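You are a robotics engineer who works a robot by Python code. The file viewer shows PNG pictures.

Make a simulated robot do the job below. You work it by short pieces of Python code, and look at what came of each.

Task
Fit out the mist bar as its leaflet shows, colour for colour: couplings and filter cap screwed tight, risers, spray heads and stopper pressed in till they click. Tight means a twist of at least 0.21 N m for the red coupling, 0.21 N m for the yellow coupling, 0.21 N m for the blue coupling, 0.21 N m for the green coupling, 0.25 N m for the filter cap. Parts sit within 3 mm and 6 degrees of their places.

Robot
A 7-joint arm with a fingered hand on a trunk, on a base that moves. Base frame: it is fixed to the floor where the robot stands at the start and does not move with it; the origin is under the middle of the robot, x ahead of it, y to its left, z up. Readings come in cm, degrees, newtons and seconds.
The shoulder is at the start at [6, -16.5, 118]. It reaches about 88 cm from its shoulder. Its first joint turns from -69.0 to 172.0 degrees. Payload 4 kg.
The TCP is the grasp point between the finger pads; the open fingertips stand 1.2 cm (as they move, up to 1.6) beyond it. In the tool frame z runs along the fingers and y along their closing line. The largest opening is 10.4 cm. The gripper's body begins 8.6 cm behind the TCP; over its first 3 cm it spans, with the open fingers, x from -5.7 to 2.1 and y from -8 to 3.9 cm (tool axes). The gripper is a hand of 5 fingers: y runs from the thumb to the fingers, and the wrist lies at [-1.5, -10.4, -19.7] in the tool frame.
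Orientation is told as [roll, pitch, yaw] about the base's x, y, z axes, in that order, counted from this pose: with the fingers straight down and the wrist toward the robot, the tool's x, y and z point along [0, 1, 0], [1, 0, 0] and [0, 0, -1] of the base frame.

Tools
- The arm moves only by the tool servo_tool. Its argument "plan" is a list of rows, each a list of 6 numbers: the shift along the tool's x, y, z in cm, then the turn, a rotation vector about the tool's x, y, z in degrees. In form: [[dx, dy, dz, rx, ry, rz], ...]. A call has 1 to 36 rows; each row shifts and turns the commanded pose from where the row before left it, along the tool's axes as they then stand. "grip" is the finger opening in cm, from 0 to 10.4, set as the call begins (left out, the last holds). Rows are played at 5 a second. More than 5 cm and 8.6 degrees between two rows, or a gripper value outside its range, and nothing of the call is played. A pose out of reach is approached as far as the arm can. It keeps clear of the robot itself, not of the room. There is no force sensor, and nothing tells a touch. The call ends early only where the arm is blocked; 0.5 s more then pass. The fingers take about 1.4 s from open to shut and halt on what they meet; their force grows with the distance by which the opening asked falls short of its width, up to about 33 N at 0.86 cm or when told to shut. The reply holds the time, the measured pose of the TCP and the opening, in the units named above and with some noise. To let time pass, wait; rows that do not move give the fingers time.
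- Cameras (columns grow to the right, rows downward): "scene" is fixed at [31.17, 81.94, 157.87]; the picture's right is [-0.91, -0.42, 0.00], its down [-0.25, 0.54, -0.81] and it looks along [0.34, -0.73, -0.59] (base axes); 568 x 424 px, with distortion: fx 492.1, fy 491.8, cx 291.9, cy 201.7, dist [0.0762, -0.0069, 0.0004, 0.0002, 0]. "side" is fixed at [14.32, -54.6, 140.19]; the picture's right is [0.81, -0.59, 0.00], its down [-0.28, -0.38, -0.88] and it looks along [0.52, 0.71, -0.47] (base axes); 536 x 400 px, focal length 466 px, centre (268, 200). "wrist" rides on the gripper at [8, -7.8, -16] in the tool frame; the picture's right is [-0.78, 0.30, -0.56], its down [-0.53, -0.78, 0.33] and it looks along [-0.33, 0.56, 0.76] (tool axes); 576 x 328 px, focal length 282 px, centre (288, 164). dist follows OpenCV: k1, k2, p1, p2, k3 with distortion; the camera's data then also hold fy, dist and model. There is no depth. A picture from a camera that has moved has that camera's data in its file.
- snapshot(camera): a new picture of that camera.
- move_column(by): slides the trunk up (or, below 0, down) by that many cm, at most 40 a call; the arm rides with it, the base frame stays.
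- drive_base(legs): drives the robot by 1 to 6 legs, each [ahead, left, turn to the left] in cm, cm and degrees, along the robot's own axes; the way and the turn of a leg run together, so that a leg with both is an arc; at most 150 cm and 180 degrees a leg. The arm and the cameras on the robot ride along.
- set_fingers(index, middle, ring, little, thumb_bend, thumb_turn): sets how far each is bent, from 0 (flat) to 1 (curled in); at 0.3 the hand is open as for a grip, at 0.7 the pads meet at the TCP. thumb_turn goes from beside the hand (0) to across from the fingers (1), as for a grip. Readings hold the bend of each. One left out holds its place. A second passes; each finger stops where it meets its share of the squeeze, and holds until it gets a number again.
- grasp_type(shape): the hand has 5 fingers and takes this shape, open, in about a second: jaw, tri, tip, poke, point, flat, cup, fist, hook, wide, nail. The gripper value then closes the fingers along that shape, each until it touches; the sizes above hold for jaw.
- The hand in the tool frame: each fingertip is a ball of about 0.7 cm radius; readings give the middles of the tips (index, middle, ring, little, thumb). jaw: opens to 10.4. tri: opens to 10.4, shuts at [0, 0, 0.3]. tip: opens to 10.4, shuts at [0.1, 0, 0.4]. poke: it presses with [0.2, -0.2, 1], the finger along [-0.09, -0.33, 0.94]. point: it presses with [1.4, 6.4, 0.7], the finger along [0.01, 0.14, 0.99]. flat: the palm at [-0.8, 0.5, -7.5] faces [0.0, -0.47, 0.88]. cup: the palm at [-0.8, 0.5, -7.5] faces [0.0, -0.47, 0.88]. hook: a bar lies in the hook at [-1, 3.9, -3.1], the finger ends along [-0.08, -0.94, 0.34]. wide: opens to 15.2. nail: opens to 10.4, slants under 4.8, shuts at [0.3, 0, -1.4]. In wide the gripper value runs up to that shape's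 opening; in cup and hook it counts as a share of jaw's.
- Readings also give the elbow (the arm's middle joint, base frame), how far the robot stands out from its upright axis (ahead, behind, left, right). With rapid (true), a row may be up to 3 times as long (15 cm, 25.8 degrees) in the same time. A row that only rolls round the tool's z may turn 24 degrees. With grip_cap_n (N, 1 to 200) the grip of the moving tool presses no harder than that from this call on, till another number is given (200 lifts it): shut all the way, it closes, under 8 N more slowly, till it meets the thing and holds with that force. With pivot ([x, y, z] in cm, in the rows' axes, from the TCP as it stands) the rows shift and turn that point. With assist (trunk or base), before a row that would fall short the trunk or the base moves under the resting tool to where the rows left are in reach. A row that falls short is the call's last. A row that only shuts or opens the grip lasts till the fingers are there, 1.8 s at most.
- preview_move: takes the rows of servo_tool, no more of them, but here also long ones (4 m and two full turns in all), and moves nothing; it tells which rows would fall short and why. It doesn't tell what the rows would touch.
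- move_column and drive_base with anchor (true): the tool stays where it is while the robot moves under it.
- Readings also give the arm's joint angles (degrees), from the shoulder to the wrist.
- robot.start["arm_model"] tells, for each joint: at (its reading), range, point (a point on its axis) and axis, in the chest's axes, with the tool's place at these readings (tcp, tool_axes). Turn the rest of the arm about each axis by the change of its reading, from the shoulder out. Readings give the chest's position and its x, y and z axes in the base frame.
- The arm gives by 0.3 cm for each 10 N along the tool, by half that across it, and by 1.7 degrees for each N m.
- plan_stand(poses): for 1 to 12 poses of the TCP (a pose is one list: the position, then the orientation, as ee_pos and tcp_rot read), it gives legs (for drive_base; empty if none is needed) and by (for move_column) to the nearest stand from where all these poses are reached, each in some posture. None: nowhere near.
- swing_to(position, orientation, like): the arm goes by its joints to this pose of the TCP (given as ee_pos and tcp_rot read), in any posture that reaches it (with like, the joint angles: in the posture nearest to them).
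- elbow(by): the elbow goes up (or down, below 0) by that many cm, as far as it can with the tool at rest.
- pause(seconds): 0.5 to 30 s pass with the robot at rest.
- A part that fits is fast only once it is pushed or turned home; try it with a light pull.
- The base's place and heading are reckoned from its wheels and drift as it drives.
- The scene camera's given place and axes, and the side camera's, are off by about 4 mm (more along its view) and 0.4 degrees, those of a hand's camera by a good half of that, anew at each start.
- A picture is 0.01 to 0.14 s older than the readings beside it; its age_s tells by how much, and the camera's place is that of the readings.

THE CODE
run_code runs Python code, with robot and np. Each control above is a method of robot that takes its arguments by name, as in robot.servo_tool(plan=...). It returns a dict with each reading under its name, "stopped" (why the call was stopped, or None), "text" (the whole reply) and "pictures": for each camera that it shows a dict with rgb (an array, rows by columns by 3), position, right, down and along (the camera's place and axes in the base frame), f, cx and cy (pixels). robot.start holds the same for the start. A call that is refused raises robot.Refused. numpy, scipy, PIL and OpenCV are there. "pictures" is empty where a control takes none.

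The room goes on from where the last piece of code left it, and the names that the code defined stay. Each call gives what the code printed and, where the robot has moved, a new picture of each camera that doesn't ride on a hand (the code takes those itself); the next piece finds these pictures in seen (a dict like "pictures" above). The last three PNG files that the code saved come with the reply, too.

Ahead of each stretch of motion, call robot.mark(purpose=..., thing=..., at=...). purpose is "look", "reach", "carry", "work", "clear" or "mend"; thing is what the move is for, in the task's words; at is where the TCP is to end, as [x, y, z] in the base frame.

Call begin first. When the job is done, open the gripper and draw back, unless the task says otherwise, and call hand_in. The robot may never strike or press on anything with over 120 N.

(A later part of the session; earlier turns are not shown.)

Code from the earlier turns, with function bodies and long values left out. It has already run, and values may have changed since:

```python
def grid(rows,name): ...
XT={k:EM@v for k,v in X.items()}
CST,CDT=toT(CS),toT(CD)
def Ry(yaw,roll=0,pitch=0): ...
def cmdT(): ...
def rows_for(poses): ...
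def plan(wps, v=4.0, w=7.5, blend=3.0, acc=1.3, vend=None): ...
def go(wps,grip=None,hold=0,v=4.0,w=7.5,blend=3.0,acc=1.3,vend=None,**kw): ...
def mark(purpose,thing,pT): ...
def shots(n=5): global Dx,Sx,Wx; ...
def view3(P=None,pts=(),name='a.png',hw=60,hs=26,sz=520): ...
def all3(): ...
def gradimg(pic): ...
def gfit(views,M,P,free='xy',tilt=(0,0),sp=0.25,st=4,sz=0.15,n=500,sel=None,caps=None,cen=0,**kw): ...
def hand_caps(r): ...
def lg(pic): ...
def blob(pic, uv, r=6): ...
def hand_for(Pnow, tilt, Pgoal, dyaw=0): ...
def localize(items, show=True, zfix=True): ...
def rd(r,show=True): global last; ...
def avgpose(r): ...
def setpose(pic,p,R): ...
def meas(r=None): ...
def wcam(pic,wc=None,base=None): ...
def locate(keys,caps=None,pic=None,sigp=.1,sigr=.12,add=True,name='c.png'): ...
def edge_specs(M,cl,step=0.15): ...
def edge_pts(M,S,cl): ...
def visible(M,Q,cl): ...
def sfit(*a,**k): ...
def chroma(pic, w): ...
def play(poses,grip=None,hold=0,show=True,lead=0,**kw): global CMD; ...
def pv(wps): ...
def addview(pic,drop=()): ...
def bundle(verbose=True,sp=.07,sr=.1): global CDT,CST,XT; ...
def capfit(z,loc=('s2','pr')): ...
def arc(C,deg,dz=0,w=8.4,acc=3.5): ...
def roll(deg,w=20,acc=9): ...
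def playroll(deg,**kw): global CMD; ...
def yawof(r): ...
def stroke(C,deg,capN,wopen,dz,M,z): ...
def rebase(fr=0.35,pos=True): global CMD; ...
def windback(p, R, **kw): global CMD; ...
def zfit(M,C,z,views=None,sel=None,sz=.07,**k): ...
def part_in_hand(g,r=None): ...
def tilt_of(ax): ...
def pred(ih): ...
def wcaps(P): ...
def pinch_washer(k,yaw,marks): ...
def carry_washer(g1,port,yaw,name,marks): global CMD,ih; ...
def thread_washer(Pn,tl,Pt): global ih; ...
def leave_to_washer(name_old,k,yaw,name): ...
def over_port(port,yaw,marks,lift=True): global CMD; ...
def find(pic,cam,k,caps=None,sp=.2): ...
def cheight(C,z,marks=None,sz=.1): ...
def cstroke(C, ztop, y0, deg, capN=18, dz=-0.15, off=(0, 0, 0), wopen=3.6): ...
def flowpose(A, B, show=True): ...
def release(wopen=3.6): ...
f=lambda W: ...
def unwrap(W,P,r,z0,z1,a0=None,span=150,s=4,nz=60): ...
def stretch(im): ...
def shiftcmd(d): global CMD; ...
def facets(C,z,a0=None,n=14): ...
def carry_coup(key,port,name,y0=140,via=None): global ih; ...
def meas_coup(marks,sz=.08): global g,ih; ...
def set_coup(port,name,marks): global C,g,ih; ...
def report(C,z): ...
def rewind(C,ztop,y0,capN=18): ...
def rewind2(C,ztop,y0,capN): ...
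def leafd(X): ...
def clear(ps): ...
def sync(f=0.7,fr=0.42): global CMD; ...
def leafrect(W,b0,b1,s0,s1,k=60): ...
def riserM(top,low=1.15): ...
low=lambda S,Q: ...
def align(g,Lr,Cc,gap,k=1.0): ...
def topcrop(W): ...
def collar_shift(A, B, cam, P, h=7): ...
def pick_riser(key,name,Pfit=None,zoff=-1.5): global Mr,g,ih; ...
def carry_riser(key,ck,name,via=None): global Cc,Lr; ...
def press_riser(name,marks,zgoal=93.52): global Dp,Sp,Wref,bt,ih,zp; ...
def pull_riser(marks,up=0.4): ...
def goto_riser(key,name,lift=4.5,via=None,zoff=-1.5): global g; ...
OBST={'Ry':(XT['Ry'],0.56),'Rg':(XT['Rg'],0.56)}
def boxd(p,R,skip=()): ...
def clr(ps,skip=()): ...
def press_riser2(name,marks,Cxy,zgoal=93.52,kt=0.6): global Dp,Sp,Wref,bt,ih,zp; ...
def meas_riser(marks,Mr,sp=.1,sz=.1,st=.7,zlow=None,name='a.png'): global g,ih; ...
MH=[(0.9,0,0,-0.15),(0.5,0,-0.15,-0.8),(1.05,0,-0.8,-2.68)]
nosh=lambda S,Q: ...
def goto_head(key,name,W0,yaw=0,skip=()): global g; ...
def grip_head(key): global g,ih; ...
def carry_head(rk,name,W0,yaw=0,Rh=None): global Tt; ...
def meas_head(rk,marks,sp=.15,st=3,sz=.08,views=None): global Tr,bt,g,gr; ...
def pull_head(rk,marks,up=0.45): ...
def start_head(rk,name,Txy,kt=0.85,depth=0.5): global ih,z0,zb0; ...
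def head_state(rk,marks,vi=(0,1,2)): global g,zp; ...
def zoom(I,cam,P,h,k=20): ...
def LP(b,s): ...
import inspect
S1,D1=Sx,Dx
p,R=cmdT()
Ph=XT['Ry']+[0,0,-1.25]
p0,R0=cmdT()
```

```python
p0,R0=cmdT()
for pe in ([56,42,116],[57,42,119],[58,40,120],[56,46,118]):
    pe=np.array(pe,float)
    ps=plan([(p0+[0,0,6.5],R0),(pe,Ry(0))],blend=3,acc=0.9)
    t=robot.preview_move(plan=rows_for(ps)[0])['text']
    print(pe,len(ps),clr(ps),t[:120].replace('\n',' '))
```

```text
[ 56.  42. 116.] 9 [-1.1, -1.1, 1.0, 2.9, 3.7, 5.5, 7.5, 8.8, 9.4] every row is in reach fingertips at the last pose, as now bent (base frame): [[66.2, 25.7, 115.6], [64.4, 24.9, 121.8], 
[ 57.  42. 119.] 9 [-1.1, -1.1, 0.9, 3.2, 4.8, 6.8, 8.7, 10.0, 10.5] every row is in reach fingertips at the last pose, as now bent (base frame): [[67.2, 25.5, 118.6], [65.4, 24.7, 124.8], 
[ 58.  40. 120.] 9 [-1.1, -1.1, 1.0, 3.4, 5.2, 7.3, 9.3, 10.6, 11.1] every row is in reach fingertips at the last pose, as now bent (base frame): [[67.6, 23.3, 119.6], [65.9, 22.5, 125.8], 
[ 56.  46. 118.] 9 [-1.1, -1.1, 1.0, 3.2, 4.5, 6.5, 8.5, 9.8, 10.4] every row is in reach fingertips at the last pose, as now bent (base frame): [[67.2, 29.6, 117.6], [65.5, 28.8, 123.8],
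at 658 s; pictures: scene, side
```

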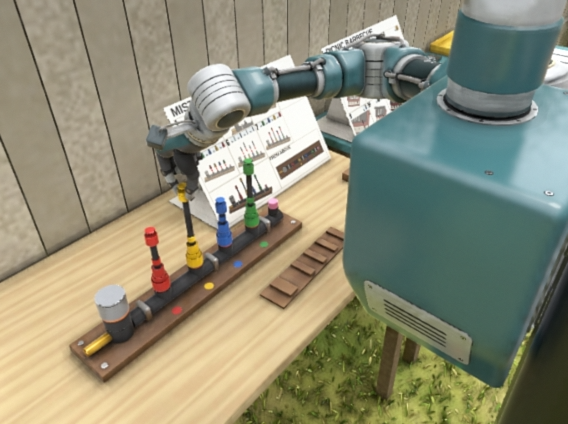

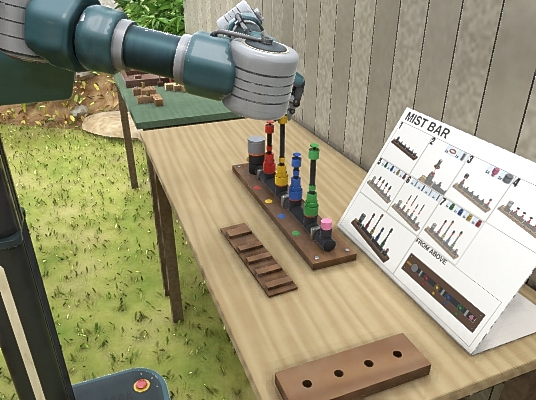

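```python
for k in ('Rr','Ry','Rb','Rg'): print(k,np.round(CST.proj(XT[k]+[0,0,1.5])))
for pe in ([56,42,116],[57,42,119],[58,40,120],[56,46,118],[58,42,122],[59,42,121]):
    pe=np.array(pe,float)
    print(pe,[np.round(CST.proj(pe+d)).tolist() for d in ([4.5,0,-1],[-4.5,0,-1],[0,-5,3])], np.round(CDT.proj(pe+[4.5,0,-1])))
```

```text
Rr [149. 230.]
Ry [182. 185.]
Rb [220. 199.]
Rg [248. 160.]
[ 56.  42. 116.] [[224.0, 168.0], [265.0, 188.0], [264.0, 143.0]] [252.  92.]
[ 57.  42. 119.] [[218.0, 150.0], [260.0, 169.0], [259.0, 124.0]] [256.  77.]
[ 58.  40. 120.] [[222.0, 138.0], [263.0, 156.0], [263.0, 112.0]] [264.  74.]
[ 56.  46. 118.] [[204.0, 168.0], [246.0, 189.0], [246.0, 142.0]] [246.  78.]
[ 58.  42. 122.] [[212.0, 131.0], [254.0, 150.0], [253.0, 105.0]] [261.  62.]
[ 59.  42. 121.] [[208.0, 135.0], [249.0, 153.0], [249.0, 109.0]] [265.  66.]
at 658 s; pictures: none, as the robot has not moved
```

```python
p0,R0=cmdT(); pe=np.array([58.5,42,122.5])
ps=plan([(p0+[0,0,6.5],R0),(pe,Ry(0))],blend=3,acc=0.9)
t=robot.preview_move(plan=rows_for(ps)[0])['text']; print(clr(ps),t[:40]); assert 'every row' in t
mark('clear','yellow spray head',pe)
play(ps,grip=7.0,lead=2)
shots(12)
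res={}
ims=[]
for k in ('Rr','Ry','Rb','Rg'):
    print(k,end=' ')
    gg=gfit(all3()[1:],MH,XT[k]+[0,0,1.42],'xyzt',sp=.08,sz=.1,st=1,cen=-1.6,sel=nosh,caps=[],size=300)
    res[k]=gg; print('   rel',gg['P']-XT[k]); ims.append(gg['ims'])
grid([[im[0] for im in ims],[im[1] for im in ims]],'a.png')
view3(np.array([68.6,42,98]),name='b.png',hw=150,hs=110,sz=620)
```

```text
[-1.1, -1.1, 1.0, 3.7, 6.2, 8.6, 10.6, 11.9, 12.5] every row is in reach
fingertips at the 
t 661.9 T [ 58.482  42.031 122.586] [-0.009 -0.227 -0.109] err [-0.018  0.031  0.086] [-0.01  -0.227 -0.109] w 7.07 stop None 
 q [97.0, 39.4, -74.2, 133.4, 69.9, -102.5, 88.3] chest z 131.93 tips [[0.0, 4.26, 0.43], [-0.91, -0.39, -4.74], [0.05, -4.29, 0.27]]
Rr fit [ 68.718  52.52  104.419] tilt [2.755 2.392] dims [] n [71, 54] mad 0.21
   rel [ 0.118 -0.11   1.489]
Ry fit [ 68.603  44.662 109.497] tilt [-0.046  0.013] dims [] n [71, 54] mad 0.18
   rel [-0.002  0.012  1.547]
Rb fit [ 68.732  36.609 101.887] tilt [0.475 2.566] dims [] n [67, 58] mad 0.14
   rel [ 0.092 -0.021  1.477]
Rg fit [ 68.602  28.472 106.896] tilt [ 2.87  -1.036] dims [] n [60, 61] mad 0.18
   rel [ 0.002 -0.138  1.476]
at 662 s; pictures: scene, side, a.png, b.png
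```

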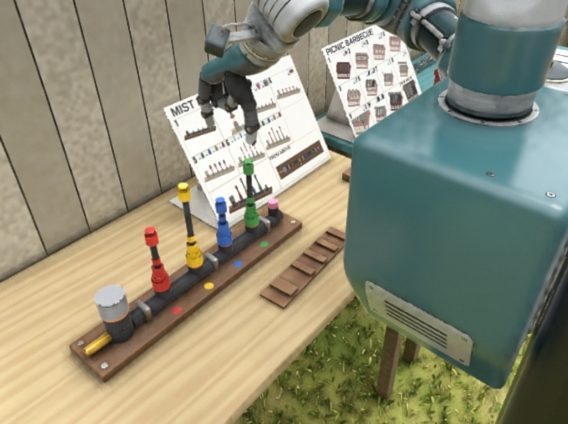

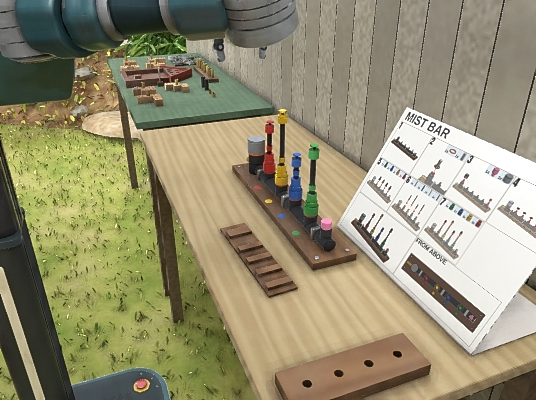

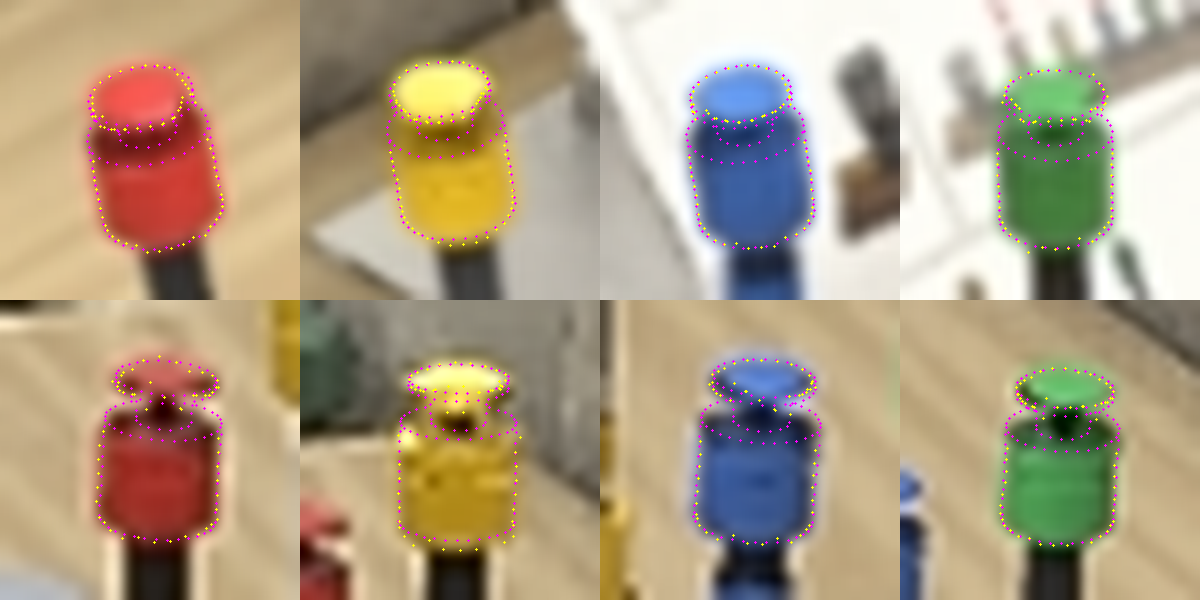

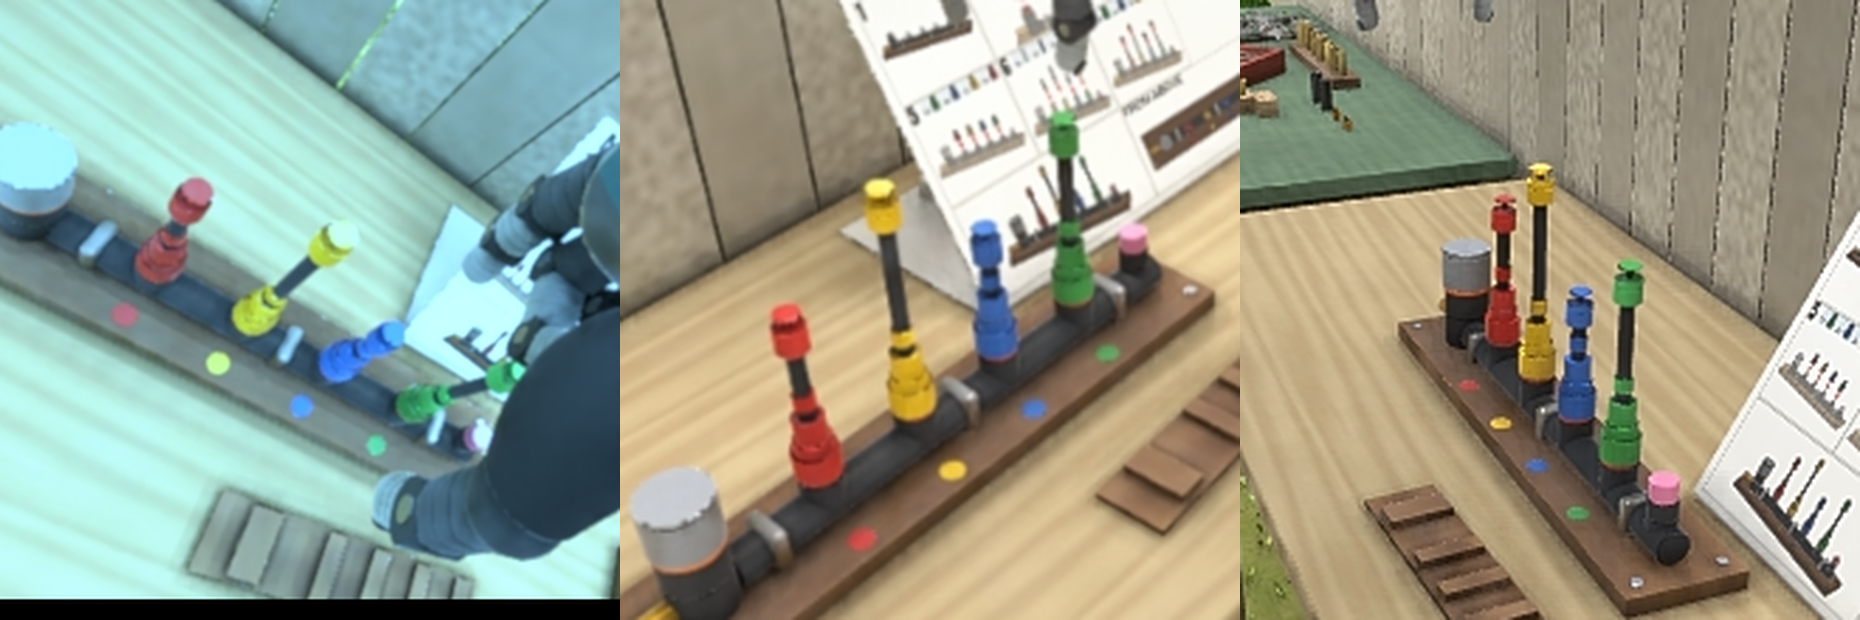

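```python
from scipy.ndimage import map_coordinates
shots(20)
import PIL.Image as I
def rgbof(p): return np.asarray(p['rgb'] if isinstance(p,dict) else p,float)
def prof(pic,cam,c,zs,r):
    # front surface line of a cylinder facing the camera
    im=rgbof(pic); out=[]
    pos=None
    for nm in ('p','pos','C','position'):
        if hasattr(cam,nm): pos=np.asarray(getattr(cam,nm),float); break
    d=pos[:2]-c[:2]; d/=np.linalg.norm(d); e=np.array([-d[1],d[0]])
    for z in zs:
        vals=[]
        for s in (-0.25,-0.12,0,0.12,0.25):
            xy=c[:2]+d*np.sqrt(r*r-s*s)+e*s
            u,v=cam.proj(np.r_[xy,z]); vals.append([map_coordinates(im[...,ch],[[v],[u]],order=3,mode='nearest')[0] for ch in range(3)])
        out.append(np.mean(vals,0))
    return np.array(out)
print(vars(CST).keys())
nom={'Rr':102.92,'Ry':107.92,'Rb':100.42,'Rg':105.42}
for nm,pic,cam in (('scene',Sx,CST),('side',Dx,CDT)):
    for k in ('Rb','Rr','Rg','Ry'):
        c=np.array([68.62,XT[k][1],0]); dz=np.arange(-1.8,-0.6,0.02)
        pr=prof(pic,cam,c,nom[k]+dz,1.05); L=pr@[0.3,0.59,0.11]; ch=pr.max(1)-pr.min(1)
        def edge(y):
            lo,hi=np.mean(y[:8]),np.mean(y[-12:]); yy=(y-lo)/(hi-lo); i=np.argmax(yy>0.5); return dz[i-1]+0.02*(0.5-yy[i-1])/(yy[i]-yy[i-1])
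        print(nm,k,'lum edge %.3f chroma edge %.3f'%(edge(L),edge(ch)),np.round(L[::6]))
```

```text
dict_keys(['p0', 'R0', 'pos', 'R', 'f', 'fy', 'cx', 'cy', 'dist'])
scene Rb lum edge -1.202 chroma edge -1.058 [44. 39. 39. 42. 51. 65. 79. 87. 88. 88. 88.]
scene Rr lum edge -1.168 chroma edge -1.167 [ 48.  47.  45.  45.  53.  69.  89. 101. 104. 102. 101.]
scene Rg lum edge -1.202 chroma edge -1.193 [ 39.  37.  36.  39.  51.  70.  90. 102. 103. 101. 101.]
scene Ry lum edge -1.249 chroma edge -1.232 [ 56.  50.  48.  60.  91. 136. 169. 182. 184. 182. 181.]
side Rb lum edge -1.240 chroma edge -1.191 [28. 27. 22. 25. 41. 64. 83. 92. 89. 85. 84.]
side Rr lum edge -1.239 chroma edge -1.242 [28. 24. 21. 25. 39. 58. 70. 76. 78. 78. 78.]
side Rg lum edge -1.290 chroma edge -1.281 [ 34.  29.  21.  26.  62. 103. 118. 118. 116. 115. 114.]
side Ry lum edge -1.303 chroma edge -1.271 [ 27.  21.  14.  24.  71. 128. 150. 142. 135. 135. 136.]
at 662 s; pictures: none, as the robot has not moved
```

Request:
hand_in()

```text
Handed in.
```

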